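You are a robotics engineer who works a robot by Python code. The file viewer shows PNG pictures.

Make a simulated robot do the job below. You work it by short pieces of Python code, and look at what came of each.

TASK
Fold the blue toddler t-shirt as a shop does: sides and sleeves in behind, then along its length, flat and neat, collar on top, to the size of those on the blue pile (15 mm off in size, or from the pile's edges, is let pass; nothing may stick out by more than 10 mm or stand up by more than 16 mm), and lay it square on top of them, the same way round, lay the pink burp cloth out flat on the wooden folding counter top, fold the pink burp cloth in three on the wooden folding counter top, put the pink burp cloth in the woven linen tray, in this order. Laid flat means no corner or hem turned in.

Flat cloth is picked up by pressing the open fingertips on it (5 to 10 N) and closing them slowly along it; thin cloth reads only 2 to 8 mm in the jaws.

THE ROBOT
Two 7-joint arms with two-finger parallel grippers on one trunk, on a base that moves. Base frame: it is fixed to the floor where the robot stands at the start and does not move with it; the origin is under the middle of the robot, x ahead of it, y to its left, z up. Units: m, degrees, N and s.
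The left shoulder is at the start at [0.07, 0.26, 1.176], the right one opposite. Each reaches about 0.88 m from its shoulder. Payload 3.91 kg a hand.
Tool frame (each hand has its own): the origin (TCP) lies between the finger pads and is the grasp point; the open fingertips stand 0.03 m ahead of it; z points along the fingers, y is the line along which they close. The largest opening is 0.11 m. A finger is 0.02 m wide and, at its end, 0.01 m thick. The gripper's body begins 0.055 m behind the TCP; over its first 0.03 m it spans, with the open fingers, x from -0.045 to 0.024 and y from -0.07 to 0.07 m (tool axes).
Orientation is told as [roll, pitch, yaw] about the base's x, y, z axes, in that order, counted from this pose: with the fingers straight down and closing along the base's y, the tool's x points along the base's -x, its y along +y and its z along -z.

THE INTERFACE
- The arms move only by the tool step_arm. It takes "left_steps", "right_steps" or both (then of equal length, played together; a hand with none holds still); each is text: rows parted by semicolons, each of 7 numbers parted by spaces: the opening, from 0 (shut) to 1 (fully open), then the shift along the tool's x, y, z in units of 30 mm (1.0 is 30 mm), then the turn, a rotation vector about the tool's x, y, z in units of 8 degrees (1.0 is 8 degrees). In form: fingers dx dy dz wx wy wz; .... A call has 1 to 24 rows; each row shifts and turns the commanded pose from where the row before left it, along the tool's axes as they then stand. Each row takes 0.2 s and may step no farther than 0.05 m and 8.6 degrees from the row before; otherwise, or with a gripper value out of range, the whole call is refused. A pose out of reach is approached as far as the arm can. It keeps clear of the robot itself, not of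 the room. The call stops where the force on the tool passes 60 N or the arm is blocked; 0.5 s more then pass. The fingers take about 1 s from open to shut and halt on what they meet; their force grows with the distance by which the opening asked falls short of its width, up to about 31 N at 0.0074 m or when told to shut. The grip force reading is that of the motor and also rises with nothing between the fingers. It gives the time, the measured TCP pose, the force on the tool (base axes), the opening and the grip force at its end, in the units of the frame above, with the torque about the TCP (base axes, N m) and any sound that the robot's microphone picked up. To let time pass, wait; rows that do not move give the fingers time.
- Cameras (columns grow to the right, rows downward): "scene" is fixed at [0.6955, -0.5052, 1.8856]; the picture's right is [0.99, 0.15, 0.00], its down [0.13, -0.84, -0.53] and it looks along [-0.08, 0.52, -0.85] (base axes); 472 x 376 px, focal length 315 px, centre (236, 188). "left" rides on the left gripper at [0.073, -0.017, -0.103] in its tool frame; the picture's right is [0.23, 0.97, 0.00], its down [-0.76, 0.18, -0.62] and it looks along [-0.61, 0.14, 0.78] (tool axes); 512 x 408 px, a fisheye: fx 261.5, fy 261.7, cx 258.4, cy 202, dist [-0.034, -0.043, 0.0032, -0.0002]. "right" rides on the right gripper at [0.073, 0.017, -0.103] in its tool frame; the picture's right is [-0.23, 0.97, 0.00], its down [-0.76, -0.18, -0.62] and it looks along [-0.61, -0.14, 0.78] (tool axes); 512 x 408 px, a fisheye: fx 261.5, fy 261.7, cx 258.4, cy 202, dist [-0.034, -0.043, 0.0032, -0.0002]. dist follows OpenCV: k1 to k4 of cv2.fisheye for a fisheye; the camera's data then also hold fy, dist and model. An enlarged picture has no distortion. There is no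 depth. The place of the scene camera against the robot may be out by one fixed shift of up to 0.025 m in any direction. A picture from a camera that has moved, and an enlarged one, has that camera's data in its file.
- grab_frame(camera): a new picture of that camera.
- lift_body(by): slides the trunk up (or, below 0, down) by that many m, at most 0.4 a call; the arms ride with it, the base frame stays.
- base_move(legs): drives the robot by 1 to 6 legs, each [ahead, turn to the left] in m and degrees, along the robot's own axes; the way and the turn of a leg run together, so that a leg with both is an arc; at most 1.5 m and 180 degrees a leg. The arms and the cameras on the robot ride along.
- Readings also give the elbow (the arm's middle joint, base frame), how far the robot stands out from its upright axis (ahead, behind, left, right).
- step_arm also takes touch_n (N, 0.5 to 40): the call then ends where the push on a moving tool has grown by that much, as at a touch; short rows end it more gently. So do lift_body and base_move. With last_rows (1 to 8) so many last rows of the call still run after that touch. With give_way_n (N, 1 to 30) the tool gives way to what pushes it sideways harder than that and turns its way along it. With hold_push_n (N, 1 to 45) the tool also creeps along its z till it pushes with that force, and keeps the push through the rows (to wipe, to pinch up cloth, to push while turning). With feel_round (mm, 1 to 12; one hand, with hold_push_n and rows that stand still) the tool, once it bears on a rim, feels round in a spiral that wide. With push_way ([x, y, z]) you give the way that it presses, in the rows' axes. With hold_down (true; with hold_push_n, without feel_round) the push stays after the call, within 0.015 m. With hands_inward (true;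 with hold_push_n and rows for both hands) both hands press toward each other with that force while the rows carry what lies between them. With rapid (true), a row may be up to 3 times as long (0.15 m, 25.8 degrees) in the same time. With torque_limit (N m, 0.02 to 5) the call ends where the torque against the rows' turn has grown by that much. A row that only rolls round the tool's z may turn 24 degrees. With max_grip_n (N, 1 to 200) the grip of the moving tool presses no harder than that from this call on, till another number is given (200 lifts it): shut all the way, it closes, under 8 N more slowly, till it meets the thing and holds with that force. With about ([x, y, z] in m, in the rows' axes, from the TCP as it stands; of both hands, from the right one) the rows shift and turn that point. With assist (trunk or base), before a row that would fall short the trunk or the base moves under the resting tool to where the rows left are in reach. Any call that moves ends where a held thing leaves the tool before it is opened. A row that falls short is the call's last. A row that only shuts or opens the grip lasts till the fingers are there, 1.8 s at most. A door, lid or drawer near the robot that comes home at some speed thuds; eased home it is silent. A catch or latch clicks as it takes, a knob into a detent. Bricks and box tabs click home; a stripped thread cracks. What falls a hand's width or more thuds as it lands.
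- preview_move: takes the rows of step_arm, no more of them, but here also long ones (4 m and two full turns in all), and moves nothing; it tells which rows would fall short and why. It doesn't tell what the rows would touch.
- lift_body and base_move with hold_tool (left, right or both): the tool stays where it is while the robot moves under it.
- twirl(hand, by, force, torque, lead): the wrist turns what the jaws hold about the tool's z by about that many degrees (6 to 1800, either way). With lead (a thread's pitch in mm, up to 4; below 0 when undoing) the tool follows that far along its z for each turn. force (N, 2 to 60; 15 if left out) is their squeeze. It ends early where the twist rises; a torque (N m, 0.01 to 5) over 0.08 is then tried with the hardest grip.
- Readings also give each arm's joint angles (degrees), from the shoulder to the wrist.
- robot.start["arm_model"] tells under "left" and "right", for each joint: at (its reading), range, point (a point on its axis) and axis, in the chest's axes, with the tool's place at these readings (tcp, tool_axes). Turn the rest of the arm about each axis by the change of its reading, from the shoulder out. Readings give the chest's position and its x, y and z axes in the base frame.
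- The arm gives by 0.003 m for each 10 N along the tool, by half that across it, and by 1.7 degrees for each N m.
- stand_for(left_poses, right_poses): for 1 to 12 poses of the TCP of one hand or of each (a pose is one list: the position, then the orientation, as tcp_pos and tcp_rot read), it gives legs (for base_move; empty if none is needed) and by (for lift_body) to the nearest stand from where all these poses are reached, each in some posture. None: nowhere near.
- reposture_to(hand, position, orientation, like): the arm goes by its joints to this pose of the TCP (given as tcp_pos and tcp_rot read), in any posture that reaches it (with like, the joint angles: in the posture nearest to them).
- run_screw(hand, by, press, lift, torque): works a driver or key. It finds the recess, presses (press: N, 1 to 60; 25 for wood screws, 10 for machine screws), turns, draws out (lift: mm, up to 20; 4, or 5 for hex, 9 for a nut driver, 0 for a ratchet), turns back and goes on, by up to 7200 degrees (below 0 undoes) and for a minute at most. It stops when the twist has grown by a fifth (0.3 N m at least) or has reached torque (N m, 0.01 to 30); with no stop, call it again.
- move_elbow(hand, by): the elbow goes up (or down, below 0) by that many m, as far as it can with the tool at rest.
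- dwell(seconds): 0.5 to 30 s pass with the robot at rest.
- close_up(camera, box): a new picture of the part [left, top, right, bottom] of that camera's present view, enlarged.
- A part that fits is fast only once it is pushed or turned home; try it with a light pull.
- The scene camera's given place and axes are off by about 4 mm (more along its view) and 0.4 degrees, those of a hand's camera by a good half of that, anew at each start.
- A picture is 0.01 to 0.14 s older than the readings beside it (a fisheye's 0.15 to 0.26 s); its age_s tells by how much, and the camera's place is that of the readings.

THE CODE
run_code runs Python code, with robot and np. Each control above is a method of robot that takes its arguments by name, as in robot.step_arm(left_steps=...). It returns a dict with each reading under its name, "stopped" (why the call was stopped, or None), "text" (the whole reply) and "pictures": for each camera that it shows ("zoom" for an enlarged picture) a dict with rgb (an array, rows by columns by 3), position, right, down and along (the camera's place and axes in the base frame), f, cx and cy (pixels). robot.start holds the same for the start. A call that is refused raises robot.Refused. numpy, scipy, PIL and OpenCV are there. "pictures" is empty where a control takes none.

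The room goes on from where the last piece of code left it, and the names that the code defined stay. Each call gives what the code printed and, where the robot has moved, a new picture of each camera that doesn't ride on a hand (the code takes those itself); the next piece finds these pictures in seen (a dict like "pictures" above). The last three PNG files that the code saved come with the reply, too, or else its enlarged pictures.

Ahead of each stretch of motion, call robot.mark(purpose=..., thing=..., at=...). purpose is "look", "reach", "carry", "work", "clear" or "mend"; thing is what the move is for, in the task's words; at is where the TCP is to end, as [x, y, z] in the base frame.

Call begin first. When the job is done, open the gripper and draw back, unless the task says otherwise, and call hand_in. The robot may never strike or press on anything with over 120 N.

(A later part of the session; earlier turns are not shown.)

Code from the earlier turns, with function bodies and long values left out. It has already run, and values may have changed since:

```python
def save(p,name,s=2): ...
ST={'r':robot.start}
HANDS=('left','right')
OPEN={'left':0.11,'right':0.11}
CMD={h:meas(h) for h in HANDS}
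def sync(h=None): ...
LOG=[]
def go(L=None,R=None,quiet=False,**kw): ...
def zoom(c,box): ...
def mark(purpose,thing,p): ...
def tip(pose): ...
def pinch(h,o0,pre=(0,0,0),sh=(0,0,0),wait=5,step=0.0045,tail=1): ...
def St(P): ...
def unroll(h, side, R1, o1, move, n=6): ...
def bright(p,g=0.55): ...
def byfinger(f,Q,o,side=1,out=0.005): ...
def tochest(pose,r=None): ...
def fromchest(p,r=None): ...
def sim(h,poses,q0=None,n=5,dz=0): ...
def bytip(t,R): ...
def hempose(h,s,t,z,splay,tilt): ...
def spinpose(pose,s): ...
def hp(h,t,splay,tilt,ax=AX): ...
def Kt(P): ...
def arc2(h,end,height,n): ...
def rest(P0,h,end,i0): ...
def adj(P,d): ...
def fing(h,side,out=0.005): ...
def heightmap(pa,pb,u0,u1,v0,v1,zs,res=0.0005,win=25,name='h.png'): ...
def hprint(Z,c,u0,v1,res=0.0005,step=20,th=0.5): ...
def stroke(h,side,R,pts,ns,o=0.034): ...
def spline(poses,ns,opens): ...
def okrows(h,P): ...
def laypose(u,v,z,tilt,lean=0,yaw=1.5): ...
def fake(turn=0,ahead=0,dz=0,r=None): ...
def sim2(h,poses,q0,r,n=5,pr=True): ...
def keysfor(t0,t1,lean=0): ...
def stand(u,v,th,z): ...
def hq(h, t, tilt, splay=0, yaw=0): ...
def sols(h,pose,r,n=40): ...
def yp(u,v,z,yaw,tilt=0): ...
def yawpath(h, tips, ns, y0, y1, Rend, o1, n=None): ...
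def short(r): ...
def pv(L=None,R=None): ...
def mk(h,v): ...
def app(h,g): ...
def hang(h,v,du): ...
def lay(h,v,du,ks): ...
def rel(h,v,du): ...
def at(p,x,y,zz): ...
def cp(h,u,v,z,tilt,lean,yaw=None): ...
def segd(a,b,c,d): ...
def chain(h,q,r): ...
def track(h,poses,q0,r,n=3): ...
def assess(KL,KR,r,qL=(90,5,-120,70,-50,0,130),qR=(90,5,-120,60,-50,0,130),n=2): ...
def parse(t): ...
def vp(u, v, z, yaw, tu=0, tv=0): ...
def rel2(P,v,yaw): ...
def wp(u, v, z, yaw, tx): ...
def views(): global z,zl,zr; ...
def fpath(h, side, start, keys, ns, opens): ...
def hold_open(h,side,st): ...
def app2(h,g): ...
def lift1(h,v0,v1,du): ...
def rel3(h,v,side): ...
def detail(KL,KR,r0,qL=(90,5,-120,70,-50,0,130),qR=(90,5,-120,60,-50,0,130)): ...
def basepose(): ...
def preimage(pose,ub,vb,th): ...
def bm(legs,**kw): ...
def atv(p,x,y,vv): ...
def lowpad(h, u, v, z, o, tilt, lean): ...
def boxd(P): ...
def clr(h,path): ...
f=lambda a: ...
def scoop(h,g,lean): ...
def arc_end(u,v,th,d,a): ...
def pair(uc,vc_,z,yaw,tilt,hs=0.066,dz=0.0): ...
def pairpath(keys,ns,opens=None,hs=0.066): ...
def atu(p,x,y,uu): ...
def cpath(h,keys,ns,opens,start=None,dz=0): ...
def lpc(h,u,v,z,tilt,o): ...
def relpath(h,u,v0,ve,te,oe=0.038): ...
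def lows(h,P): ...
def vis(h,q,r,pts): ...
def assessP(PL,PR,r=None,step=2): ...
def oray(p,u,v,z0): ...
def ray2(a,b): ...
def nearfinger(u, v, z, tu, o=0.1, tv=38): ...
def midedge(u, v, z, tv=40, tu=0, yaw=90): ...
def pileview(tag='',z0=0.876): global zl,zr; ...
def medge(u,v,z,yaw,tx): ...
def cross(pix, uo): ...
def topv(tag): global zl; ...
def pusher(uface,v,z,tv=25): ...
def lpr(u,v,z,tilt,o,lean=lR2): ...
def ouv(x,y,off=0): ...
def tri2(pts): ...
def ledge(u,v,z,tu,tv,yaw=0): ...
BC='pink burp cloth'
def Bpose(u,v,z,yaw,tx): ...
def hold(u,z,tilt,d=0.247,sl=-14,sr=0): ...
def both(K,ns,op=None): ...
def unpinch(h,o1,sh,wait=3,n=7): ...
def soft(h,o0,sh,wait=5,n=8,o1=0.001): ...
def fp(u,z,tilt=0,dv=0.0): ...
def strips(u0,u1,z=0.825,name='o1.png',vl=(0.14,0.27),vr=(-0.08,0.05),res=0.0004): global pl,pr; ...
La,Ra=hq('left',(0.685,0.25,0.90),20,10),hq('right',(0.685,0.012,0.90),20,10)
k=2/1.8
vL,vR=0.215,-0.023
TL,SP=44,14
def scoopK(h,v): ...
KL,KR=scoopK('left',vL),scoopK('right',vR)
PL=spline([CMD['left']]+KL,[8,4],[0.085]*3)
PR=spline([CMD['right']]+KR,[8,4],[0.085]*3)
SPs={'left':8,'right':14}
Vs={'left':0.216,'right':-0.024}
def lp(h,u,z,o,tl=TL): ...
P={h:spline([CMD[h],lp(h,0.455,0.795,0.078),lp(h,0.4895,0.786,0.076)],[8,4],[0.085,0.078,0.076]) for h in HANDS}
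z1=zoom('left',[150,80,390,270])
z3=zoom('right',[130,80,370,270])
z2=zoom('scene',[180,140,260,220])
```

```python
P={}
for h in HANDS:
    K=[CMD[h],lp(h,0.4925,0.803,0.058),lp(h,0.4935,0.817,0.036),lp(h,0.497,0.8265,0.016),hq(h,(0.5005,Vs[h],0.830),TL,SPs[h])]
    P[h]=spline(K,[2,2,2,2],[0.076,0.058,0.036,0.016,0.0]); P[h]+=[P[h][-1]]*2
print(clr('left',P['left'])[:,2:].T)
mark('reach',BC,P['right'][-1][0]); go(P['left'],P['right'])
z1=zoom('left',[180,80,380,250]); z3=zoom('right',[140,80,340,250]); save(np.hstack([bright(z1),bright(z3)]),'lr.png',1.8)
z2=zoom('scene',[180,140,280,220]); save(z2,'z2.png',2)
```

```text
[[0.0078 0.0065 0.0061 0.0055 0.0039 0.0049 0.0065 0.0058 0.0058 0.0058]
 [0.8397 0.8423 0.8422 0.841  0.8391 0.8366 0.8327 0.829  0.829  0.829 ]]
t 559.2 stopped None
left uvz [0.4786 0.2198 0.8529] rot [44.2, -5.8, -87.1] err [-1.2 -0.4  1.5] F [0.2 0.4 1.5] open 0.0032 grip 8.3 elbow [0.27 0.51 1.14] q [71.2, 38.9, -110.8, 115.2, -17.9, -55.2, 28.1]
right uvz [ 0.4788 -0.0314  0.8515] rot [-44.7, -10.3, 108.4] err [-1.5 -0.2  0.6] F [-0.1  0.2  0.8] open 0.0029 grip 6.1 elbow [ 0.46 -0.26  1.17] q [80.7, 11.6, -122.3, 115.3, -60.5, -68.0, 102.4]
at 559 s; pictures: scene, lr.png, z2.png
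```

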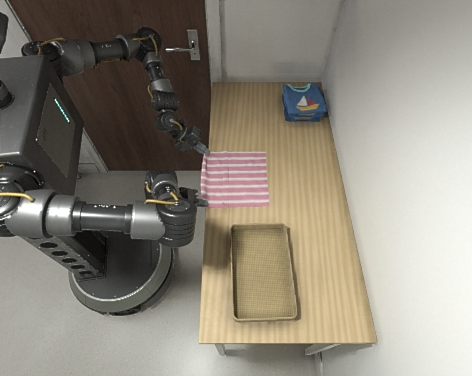

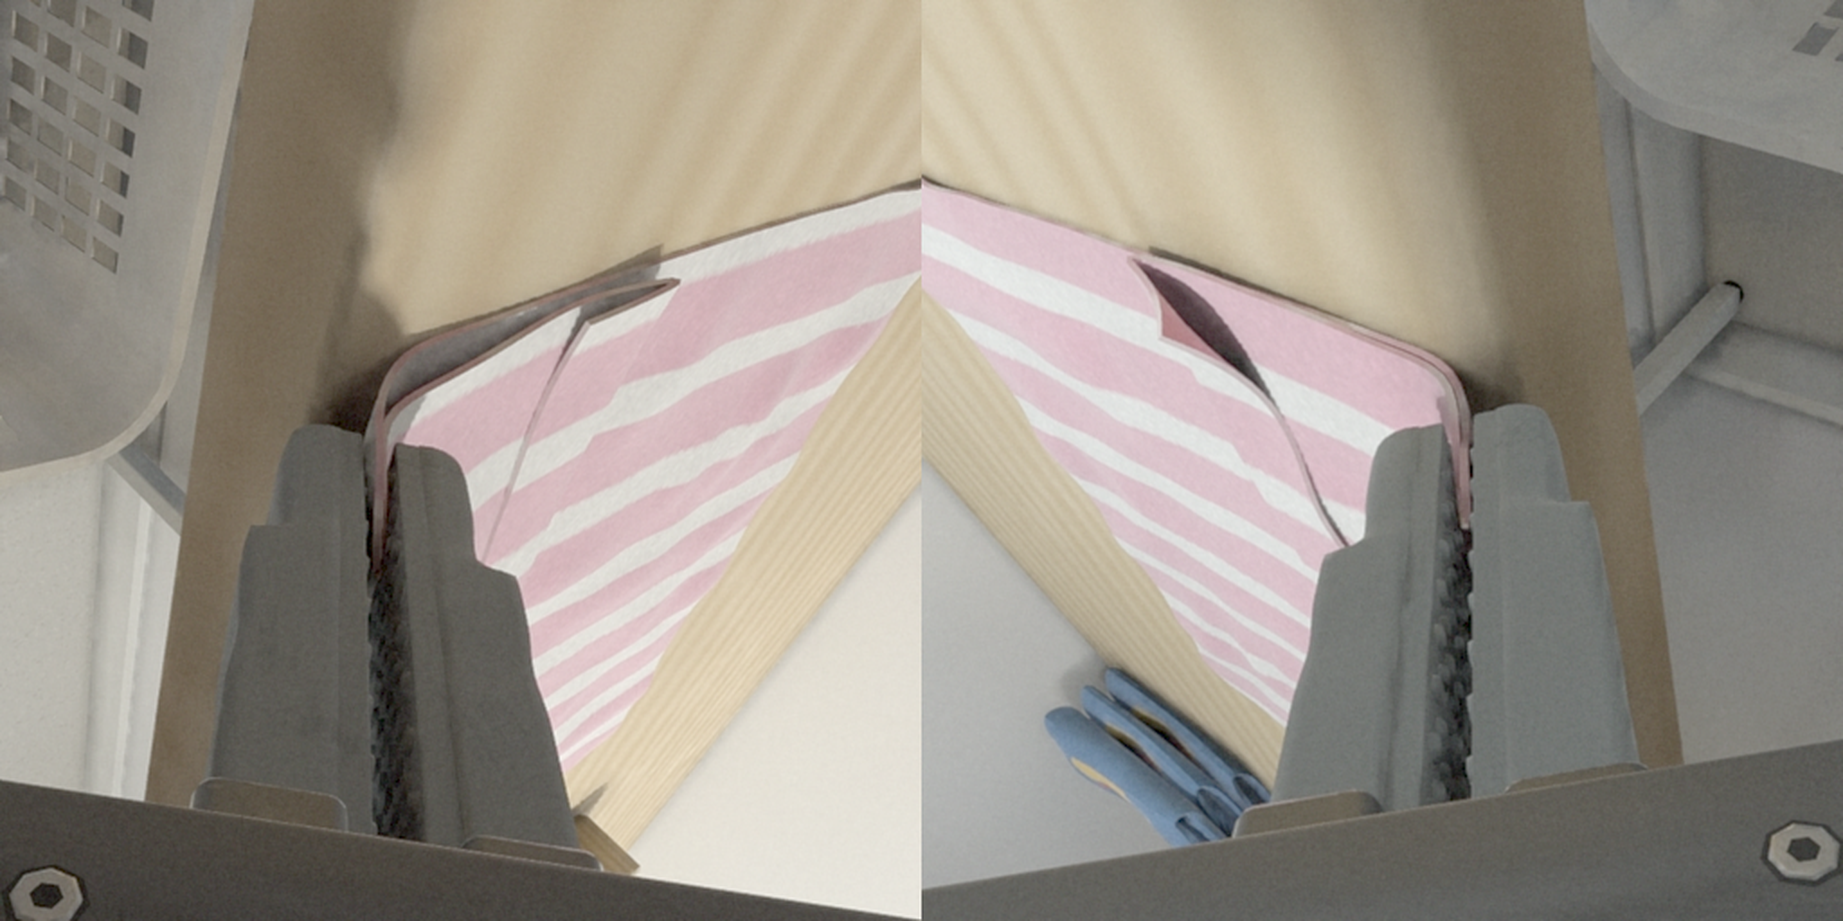

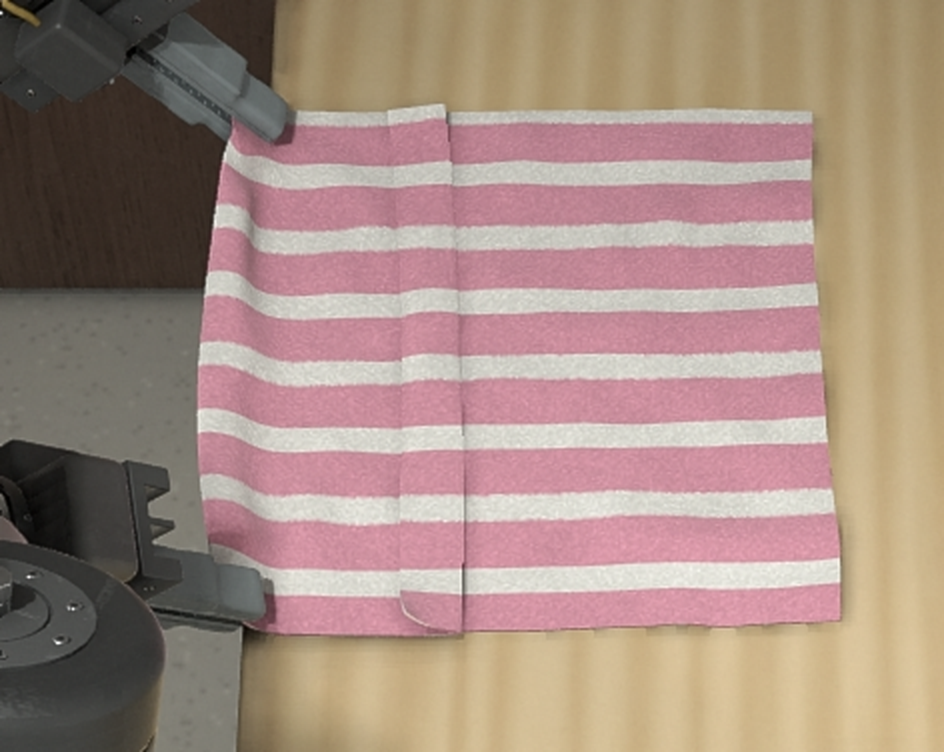

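```python
def f2(u,z,tilt,dv=0.0):
    return hq('left',(u,0.2165+dv,z),tilt,SPs['left']),hq('right',(u,-0.0245+dv,z),tilt,SPs['right'])
for h in HANDS: OPEN[h]=0.0
K=[f2(0.515,0.875,30),f2(0.54,0.94,14),f2(0.548,0.99,6)]
PL,PR=both(K,[4,4,3]); print(okrows('left',PL)); assessP(PL,PR)
mark('work',BC,f2(0.645,0.84,0)[1][0]); go(PL,PR)
r=robot.dwell(seconds=1.0); ST['r']=r; LOG.append(r['text'])
z1=zoom('left',[170,20,390,230]); z3=zoom('right',[130,20,350,230]); save(np.hstack([bright(z1),bright(z3)]),'lr.png',1.8)
z2=zoom('scene',[190,120,280,220]); save(z2,'z2.png',2)
```

```text
(np.float64(0.02), np.float64(4.0))
{'eL': 0.0, 'eR': 0.0001, 'mL': 20.0, 'mR': 22.0, 'd': 0.187, 'wall': 0.116} end q [ 103.   23. -109.   91.  -64.    8.   60.] [ 103.   21. -108.  102.  -60.    1.   89.] elbows [0.34 0.42 1.32] [ 0.46 -0.32  1.32]
t 561.9 stopped None
left uvz [0.5437 0.2198 1.0207] rot [6.3, -7.7, -82.3] err [-1.2 -0.8  1.2] F [-0.4  0.2 -0.1] open 0.0032 grip 7.9 elbow [0.34 0.42 1.31] q [101.7, 22.5, -103.9, 87.6, -71.1, 10.2, 57.6]
right uvz [ 0.5433 -0.032   1.0199] rot [-6.5, -14.1, 100.0] err [-1.7 -0.3  1. ] F [-0.1  0.5  0.9] open 0.0029 grip 5.8 elbow [ 0.46 -0.32  1.32] q [103.2, 21.4, -105.4, 100.1, -63.0, 4.6, 87.9]
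at 563 s; pictures: scene, lr.png, z2.png
```

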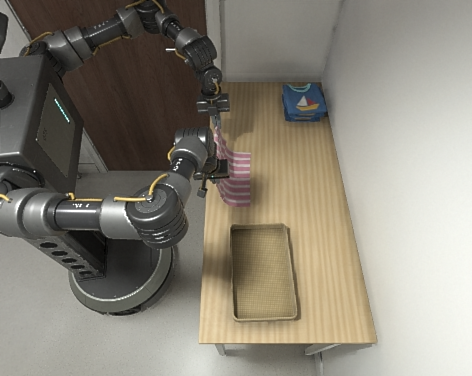

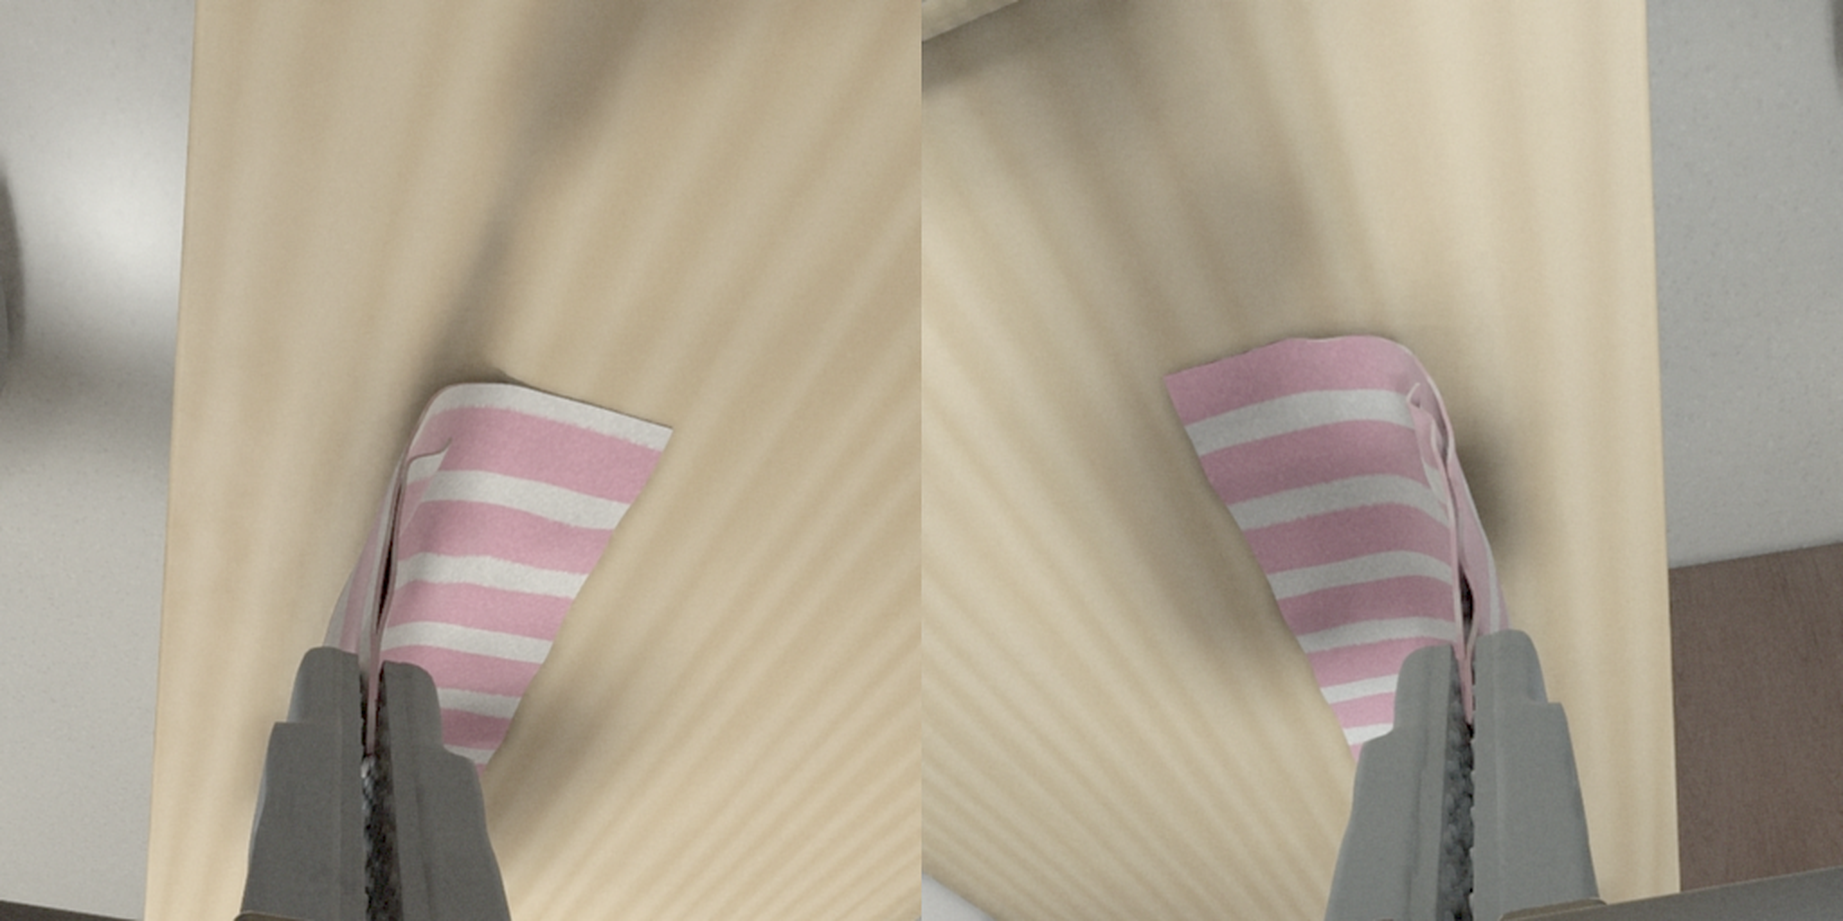

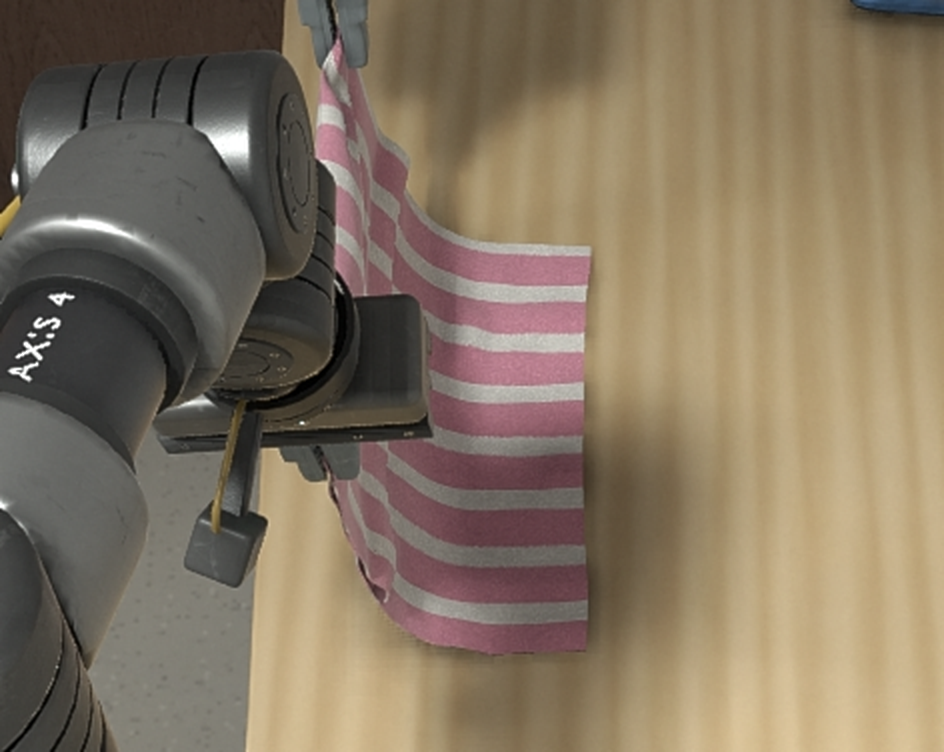

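```python
z1=zoom('left',[235,95,315,175]); z3=zoom('right',[215,85,295,165]); z4=zoom('scene',[215,185,240,210])
save(bright(z1),'z1.png',2); save(bright(z3),'z3.png',2); save(z4,'z4.png',2)
```

```text
at 563 s; pictures: z1.png, z3.png, z4.png
```

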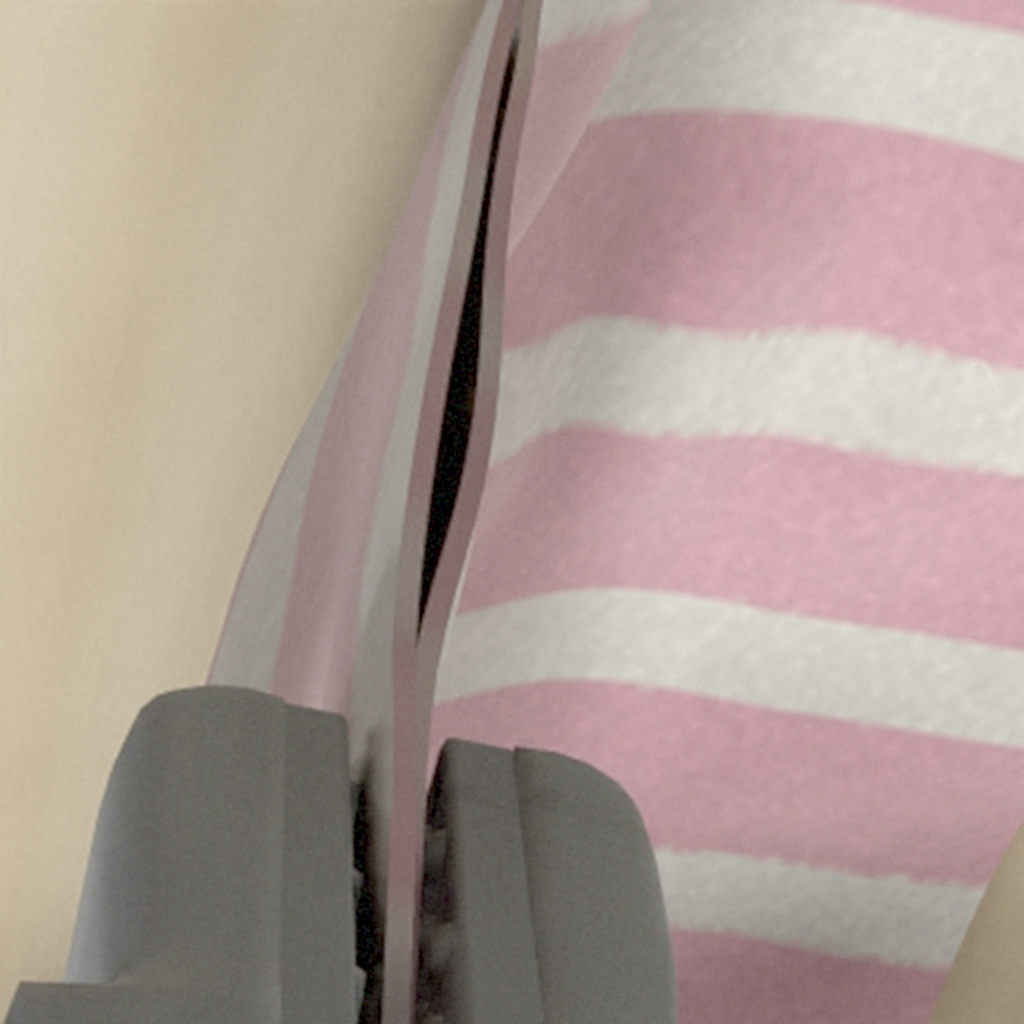

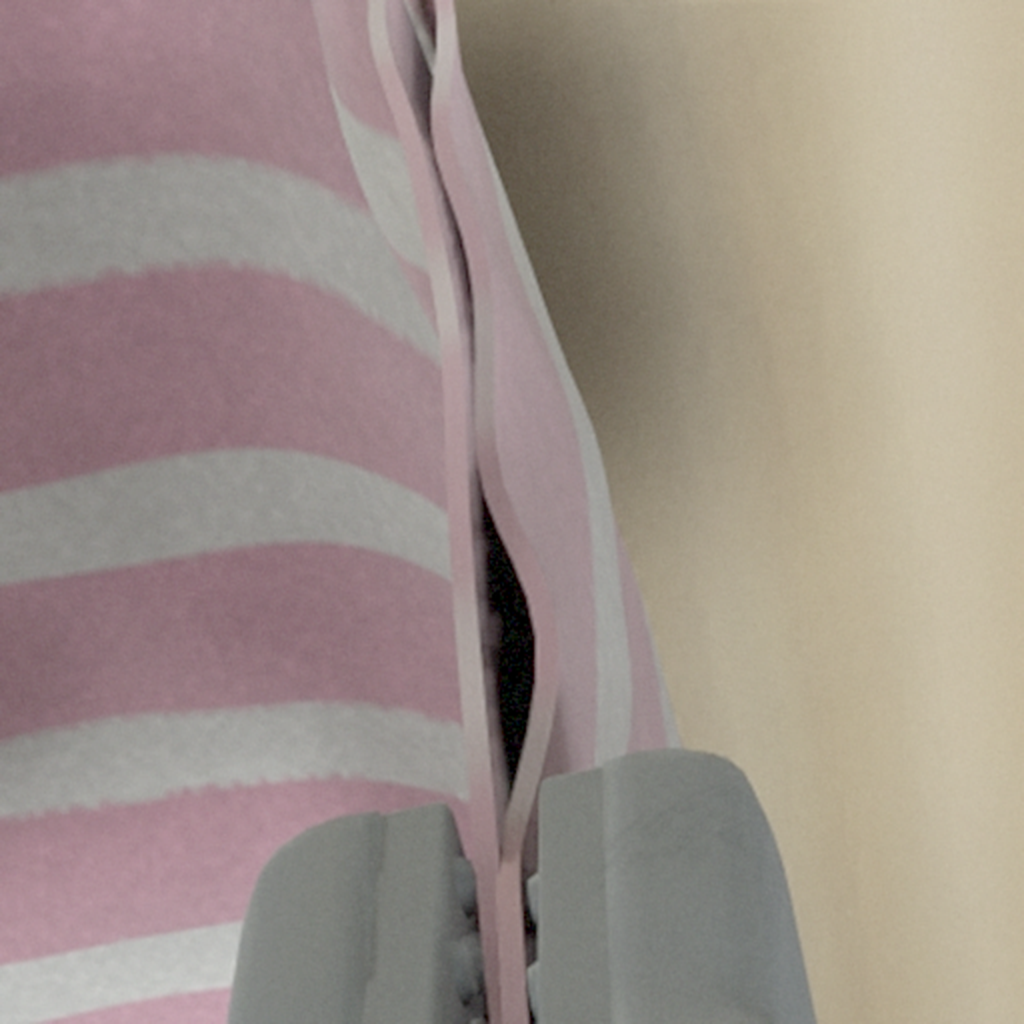

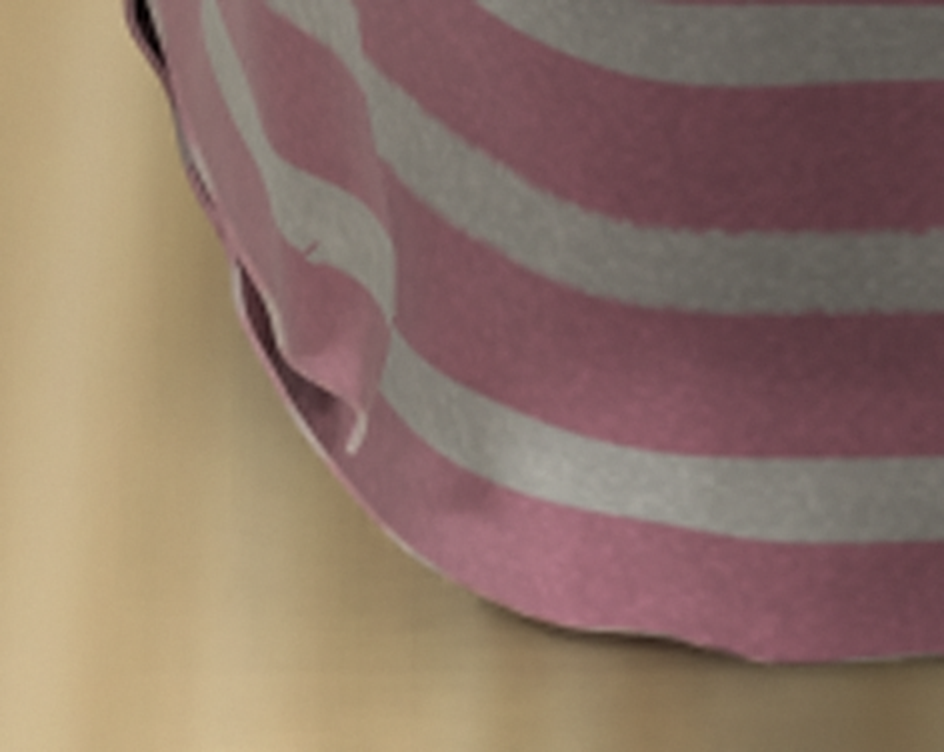

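```python
z1=zoom('left',[245,70,335,140]); z3=zoom('right',[195,55,275,135]); z4=zoom('scene',[212,130,240,158])
save(bright(z1),'z1.png',2); save(bright(z3),'z3.png',2); save(z4,'z4.png',2)
o=strips(0.48,0.72,z=0.822); 
save(np.hstack([bright(z1),bright(z3)]),'lr.png',1.8); save(z4,'z4.png',2)
```

```text
at 563 s; pictures: o1.png, lr.png, z4.png
```

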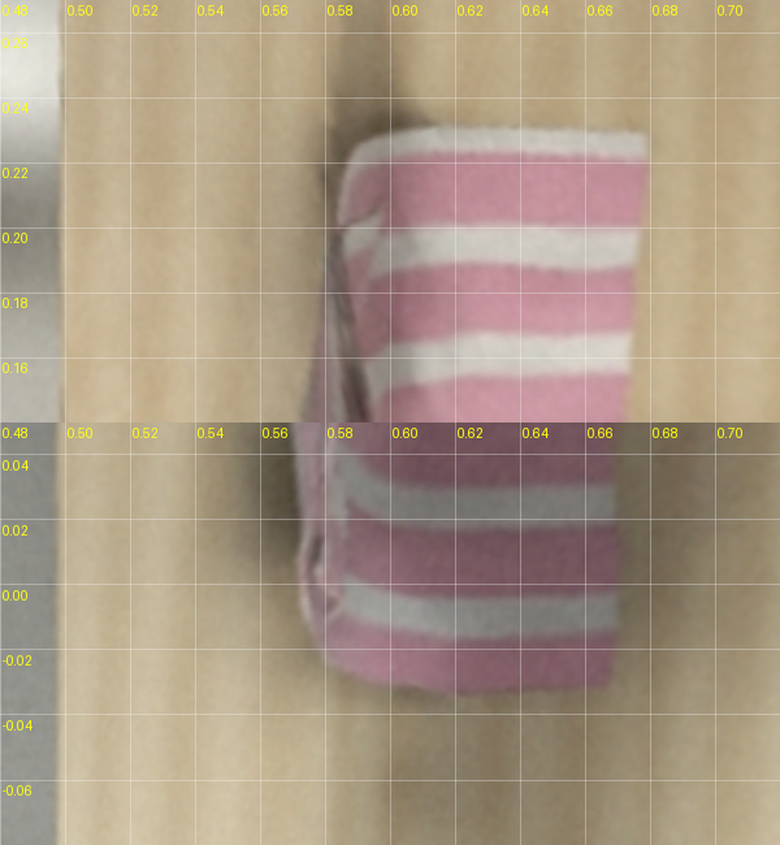

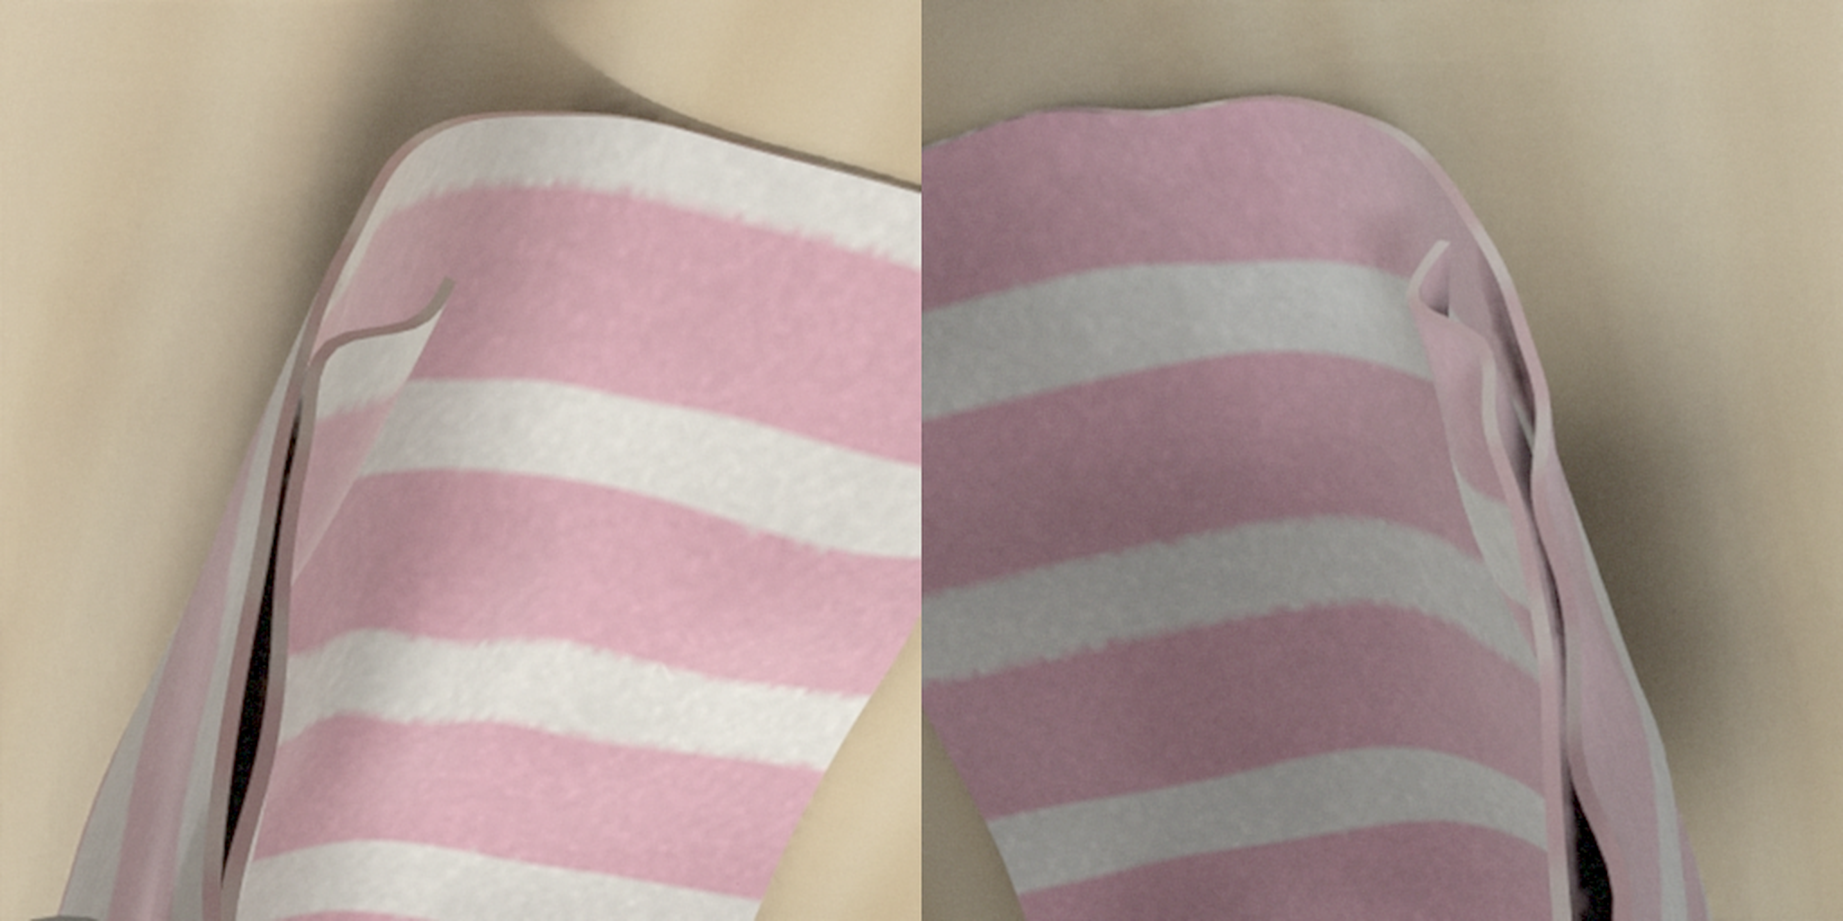

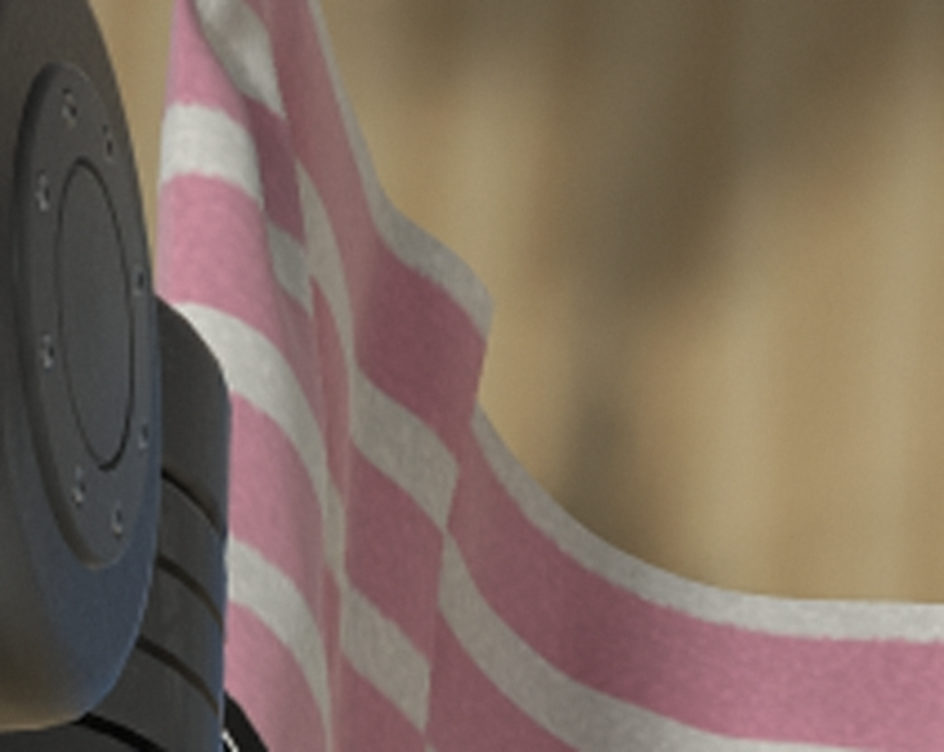

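```python
def f3(u,z,tilt,du=0.0,dv=0.001):
    return hq('left',(u-du,0.2165+dv,z),tilt,SPs['left']+max(0,(u-0.55))*70),hq('right',(u+du,-0.0245+dv,z),tilt,SPs['right'])
K=[f3(0.521,0.984,5,0.003),f3(0.511,0.956,3,0.002),f3(0.543,0.942,0),f3(0.578,0.921,0),f3(0.618,0.886,0),f3(0.648,0.858,1),f3(0.663,0.843,3)]
PL,PR=both(K,[3,3,3,3,3,2,3]); print(okrows('left',PL)); assessP(PL,PR); print(pv(PL,PR))
```

```text
(np.float64(0.0226), np.float64(1.16))
{'eL': 0.0001, 'eR': 0.0, 'mL': 8.0, 'mR': 25.0, 'd': 0.187, 'wall': 0.201} end q [  84.   -3. -139.   23.  -42.   51.   44.] [  87.    7. -117.   52.  -52.   19.   60.] elbows [0.38 0.27 1.18] [ 0.46 -0.23  1.21]
OK
at 563 s; pictures: scene
```

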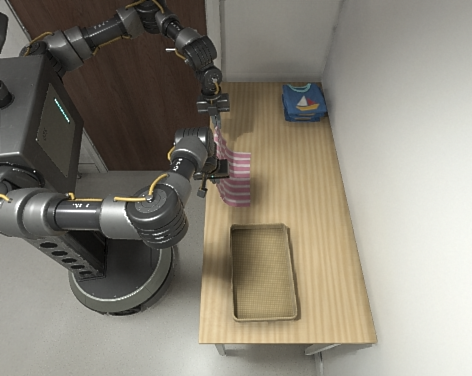

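```python
def f3(u,z,tilt,du=0.0,dv=0.001):
    return hq('left',(u-du,0.2165+dv,z),tilt,SPs['left']),hq('right',(u+du,-0.0245+dv,z),tilt,SPs['right'])
K=[f3(0.521,0.984,5,0.003),f3(0.511,0.956,3,0.002),f3(0.543,0.942,0),f3(0.578,0.921,0)]
PL,PR=both(K,[3,3,3,3]); go(PL,PR)
z1=zoom('left',[170,60,360,210]); z3=zoom('right',[160,50,350,200]); save(np.hstack([bright(z1),bright(z3)]),'lr.png',1.8)
z4=zoom('scene',[200,180,250,215]); save(z4,'z4.png',2)
```

```text
t 565.8 stopped None
left uvz [0.576  0.2214 0.9516] rot [0.1, -8.1, -81.4] err [-2.  -0.2  0.9] F [-0.2 -0.1 -0.3] open 0.0032 grip 7.8 elbow [0.37 0.37 1.27] q [96.3, 14.2, -112.5, 68.0, -66.5, 18.8, 47.9]
right uvz [ 0.5772 -0.0307  0.9509] rot [-0.2, -14.2, 98.7] err [-0.8  0.   0.8] F [-0.4  0.6  1. ] open 0.0029 grip 6.0 elbow [ 0.47 -0.3   1.27] q [95.3, 17.9, -108.4, 83.4, -60.0, 10.4, 76.2]
at 566 s; pictures: scene, lr.png, z4.png
```

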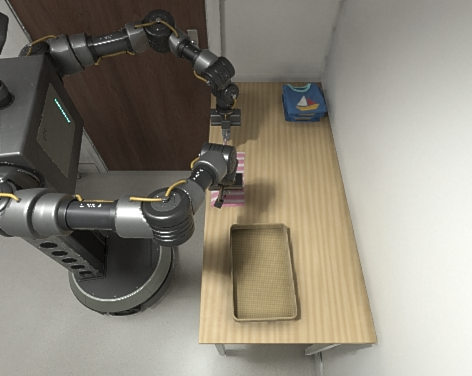

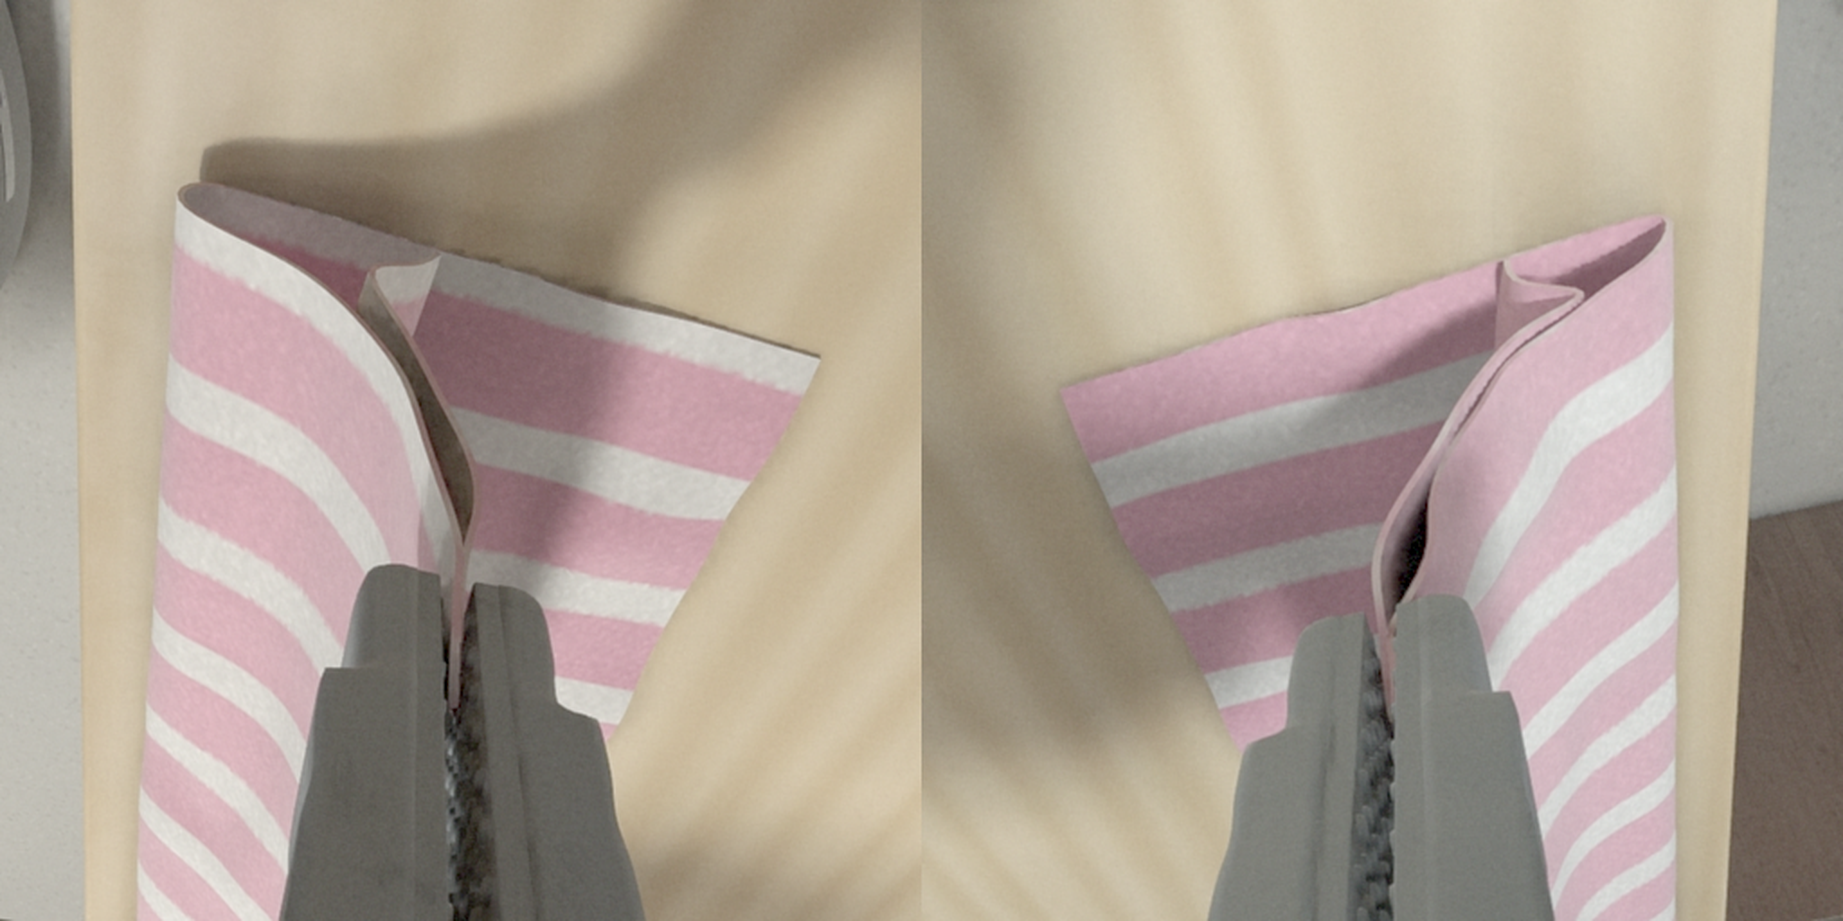

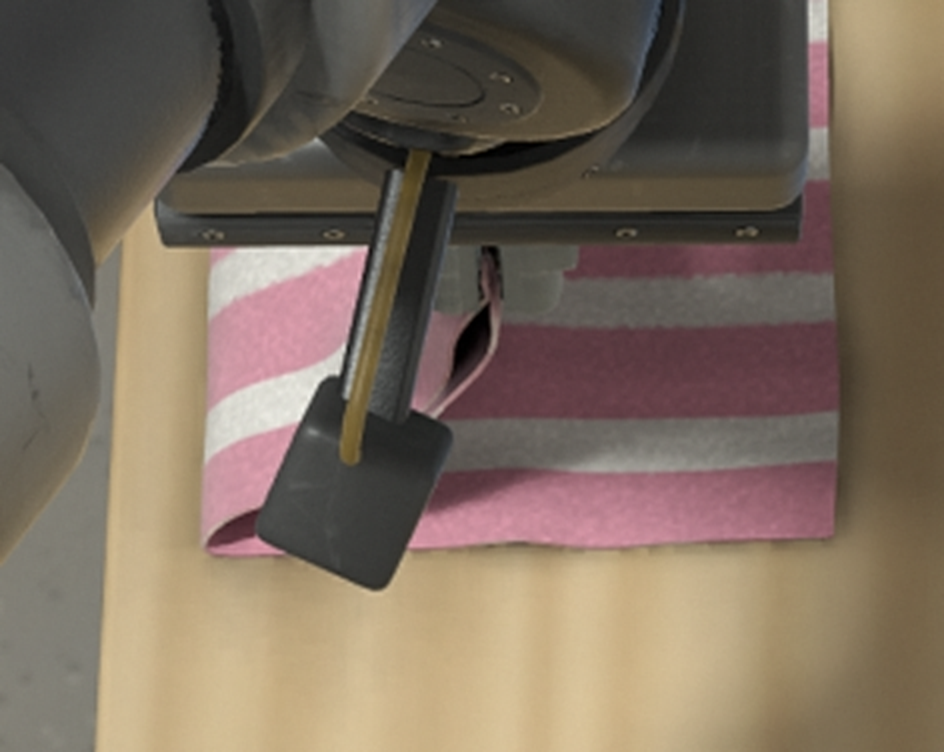

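```python
K1=[f3(0.565,0.97,3),f3(0.53,1.045,8),f3(0.485,1.082,12),f3(0.462,1.06,12),f3(0.475,1.0,10),f3(0.56,0.972,8),f3(0.648,0.962,8)]
PL,PR=both(K1,[3,3,3,2,3,5,6]); print(okrows('left',PL)); assessP(PL,PR); print(pv(PL[:24],PR[:24]))
```

```text
(np.float64(0.031), np.float64(1.67))
{'eL': 0.0, 'eR': 0.0, 'mL': 22.0, 'mR': 21.0, 'd': 0.188, 'wall': 0.17} end q [ 102.    9. -121.   59.  -58.   24.   47.] [ 102.   15. -115.   77.  -55.   13.   74.] elbows [0.37 0.34 1.31] [ 0.46 -0.28  1.31]
OK
at 566 s; pictures: scene
```

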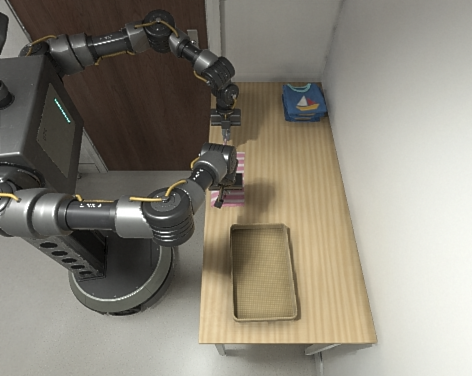

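```python
mark('work',BC,f3(0.525,0.838,38)[1][0])
K1=[f3(0.565,0.97,3),f3(0.535,1.045,8),f3(0.498,1.086,12),f3(0.458,1.082,13),f3(0.456,1.025,11)]
PL,PR=both(K1,[3,3,3,3,4]); go(PL,PR)
z1=zoom('left',[170,20,390,230]); z3=zoom('right',[130,20,350,230]); save(np.hstack([bright(z1),bright(z3)]),'lr.png',1.8)
z2=zoom('scene',[160,110,260,230]); save(z2,'z2.png',2)
```

```text
t 569.5 stopped None
left uvz [0.4494 0.2211 1.0547] rot [11.0, -7.8, -82.8] err [-0.9 -0.6  0.5] F [-0.  -0.1  0. ] open 0.0032 grip 8.2 elbow [0.3  0.47 1.36] q [110.7, 31.4, -106.3, 117.9, -66.9, 4.1, 77.8]
right uvz [ 0.4494 -0.03    1.0547] rot [-11.4, -13.5, 101.5] err [-1.   0.7  1.1] F [-0.   0.4  0.5] open 0.0029 grip 5.2 elbow [ 0.45 -0.32  1.36] q [108.7, 20.9, -101.2, 124.0, -67.6, -3.2, 110.4]
at 571 s; pictures: scene, lr.png, z2.png
```

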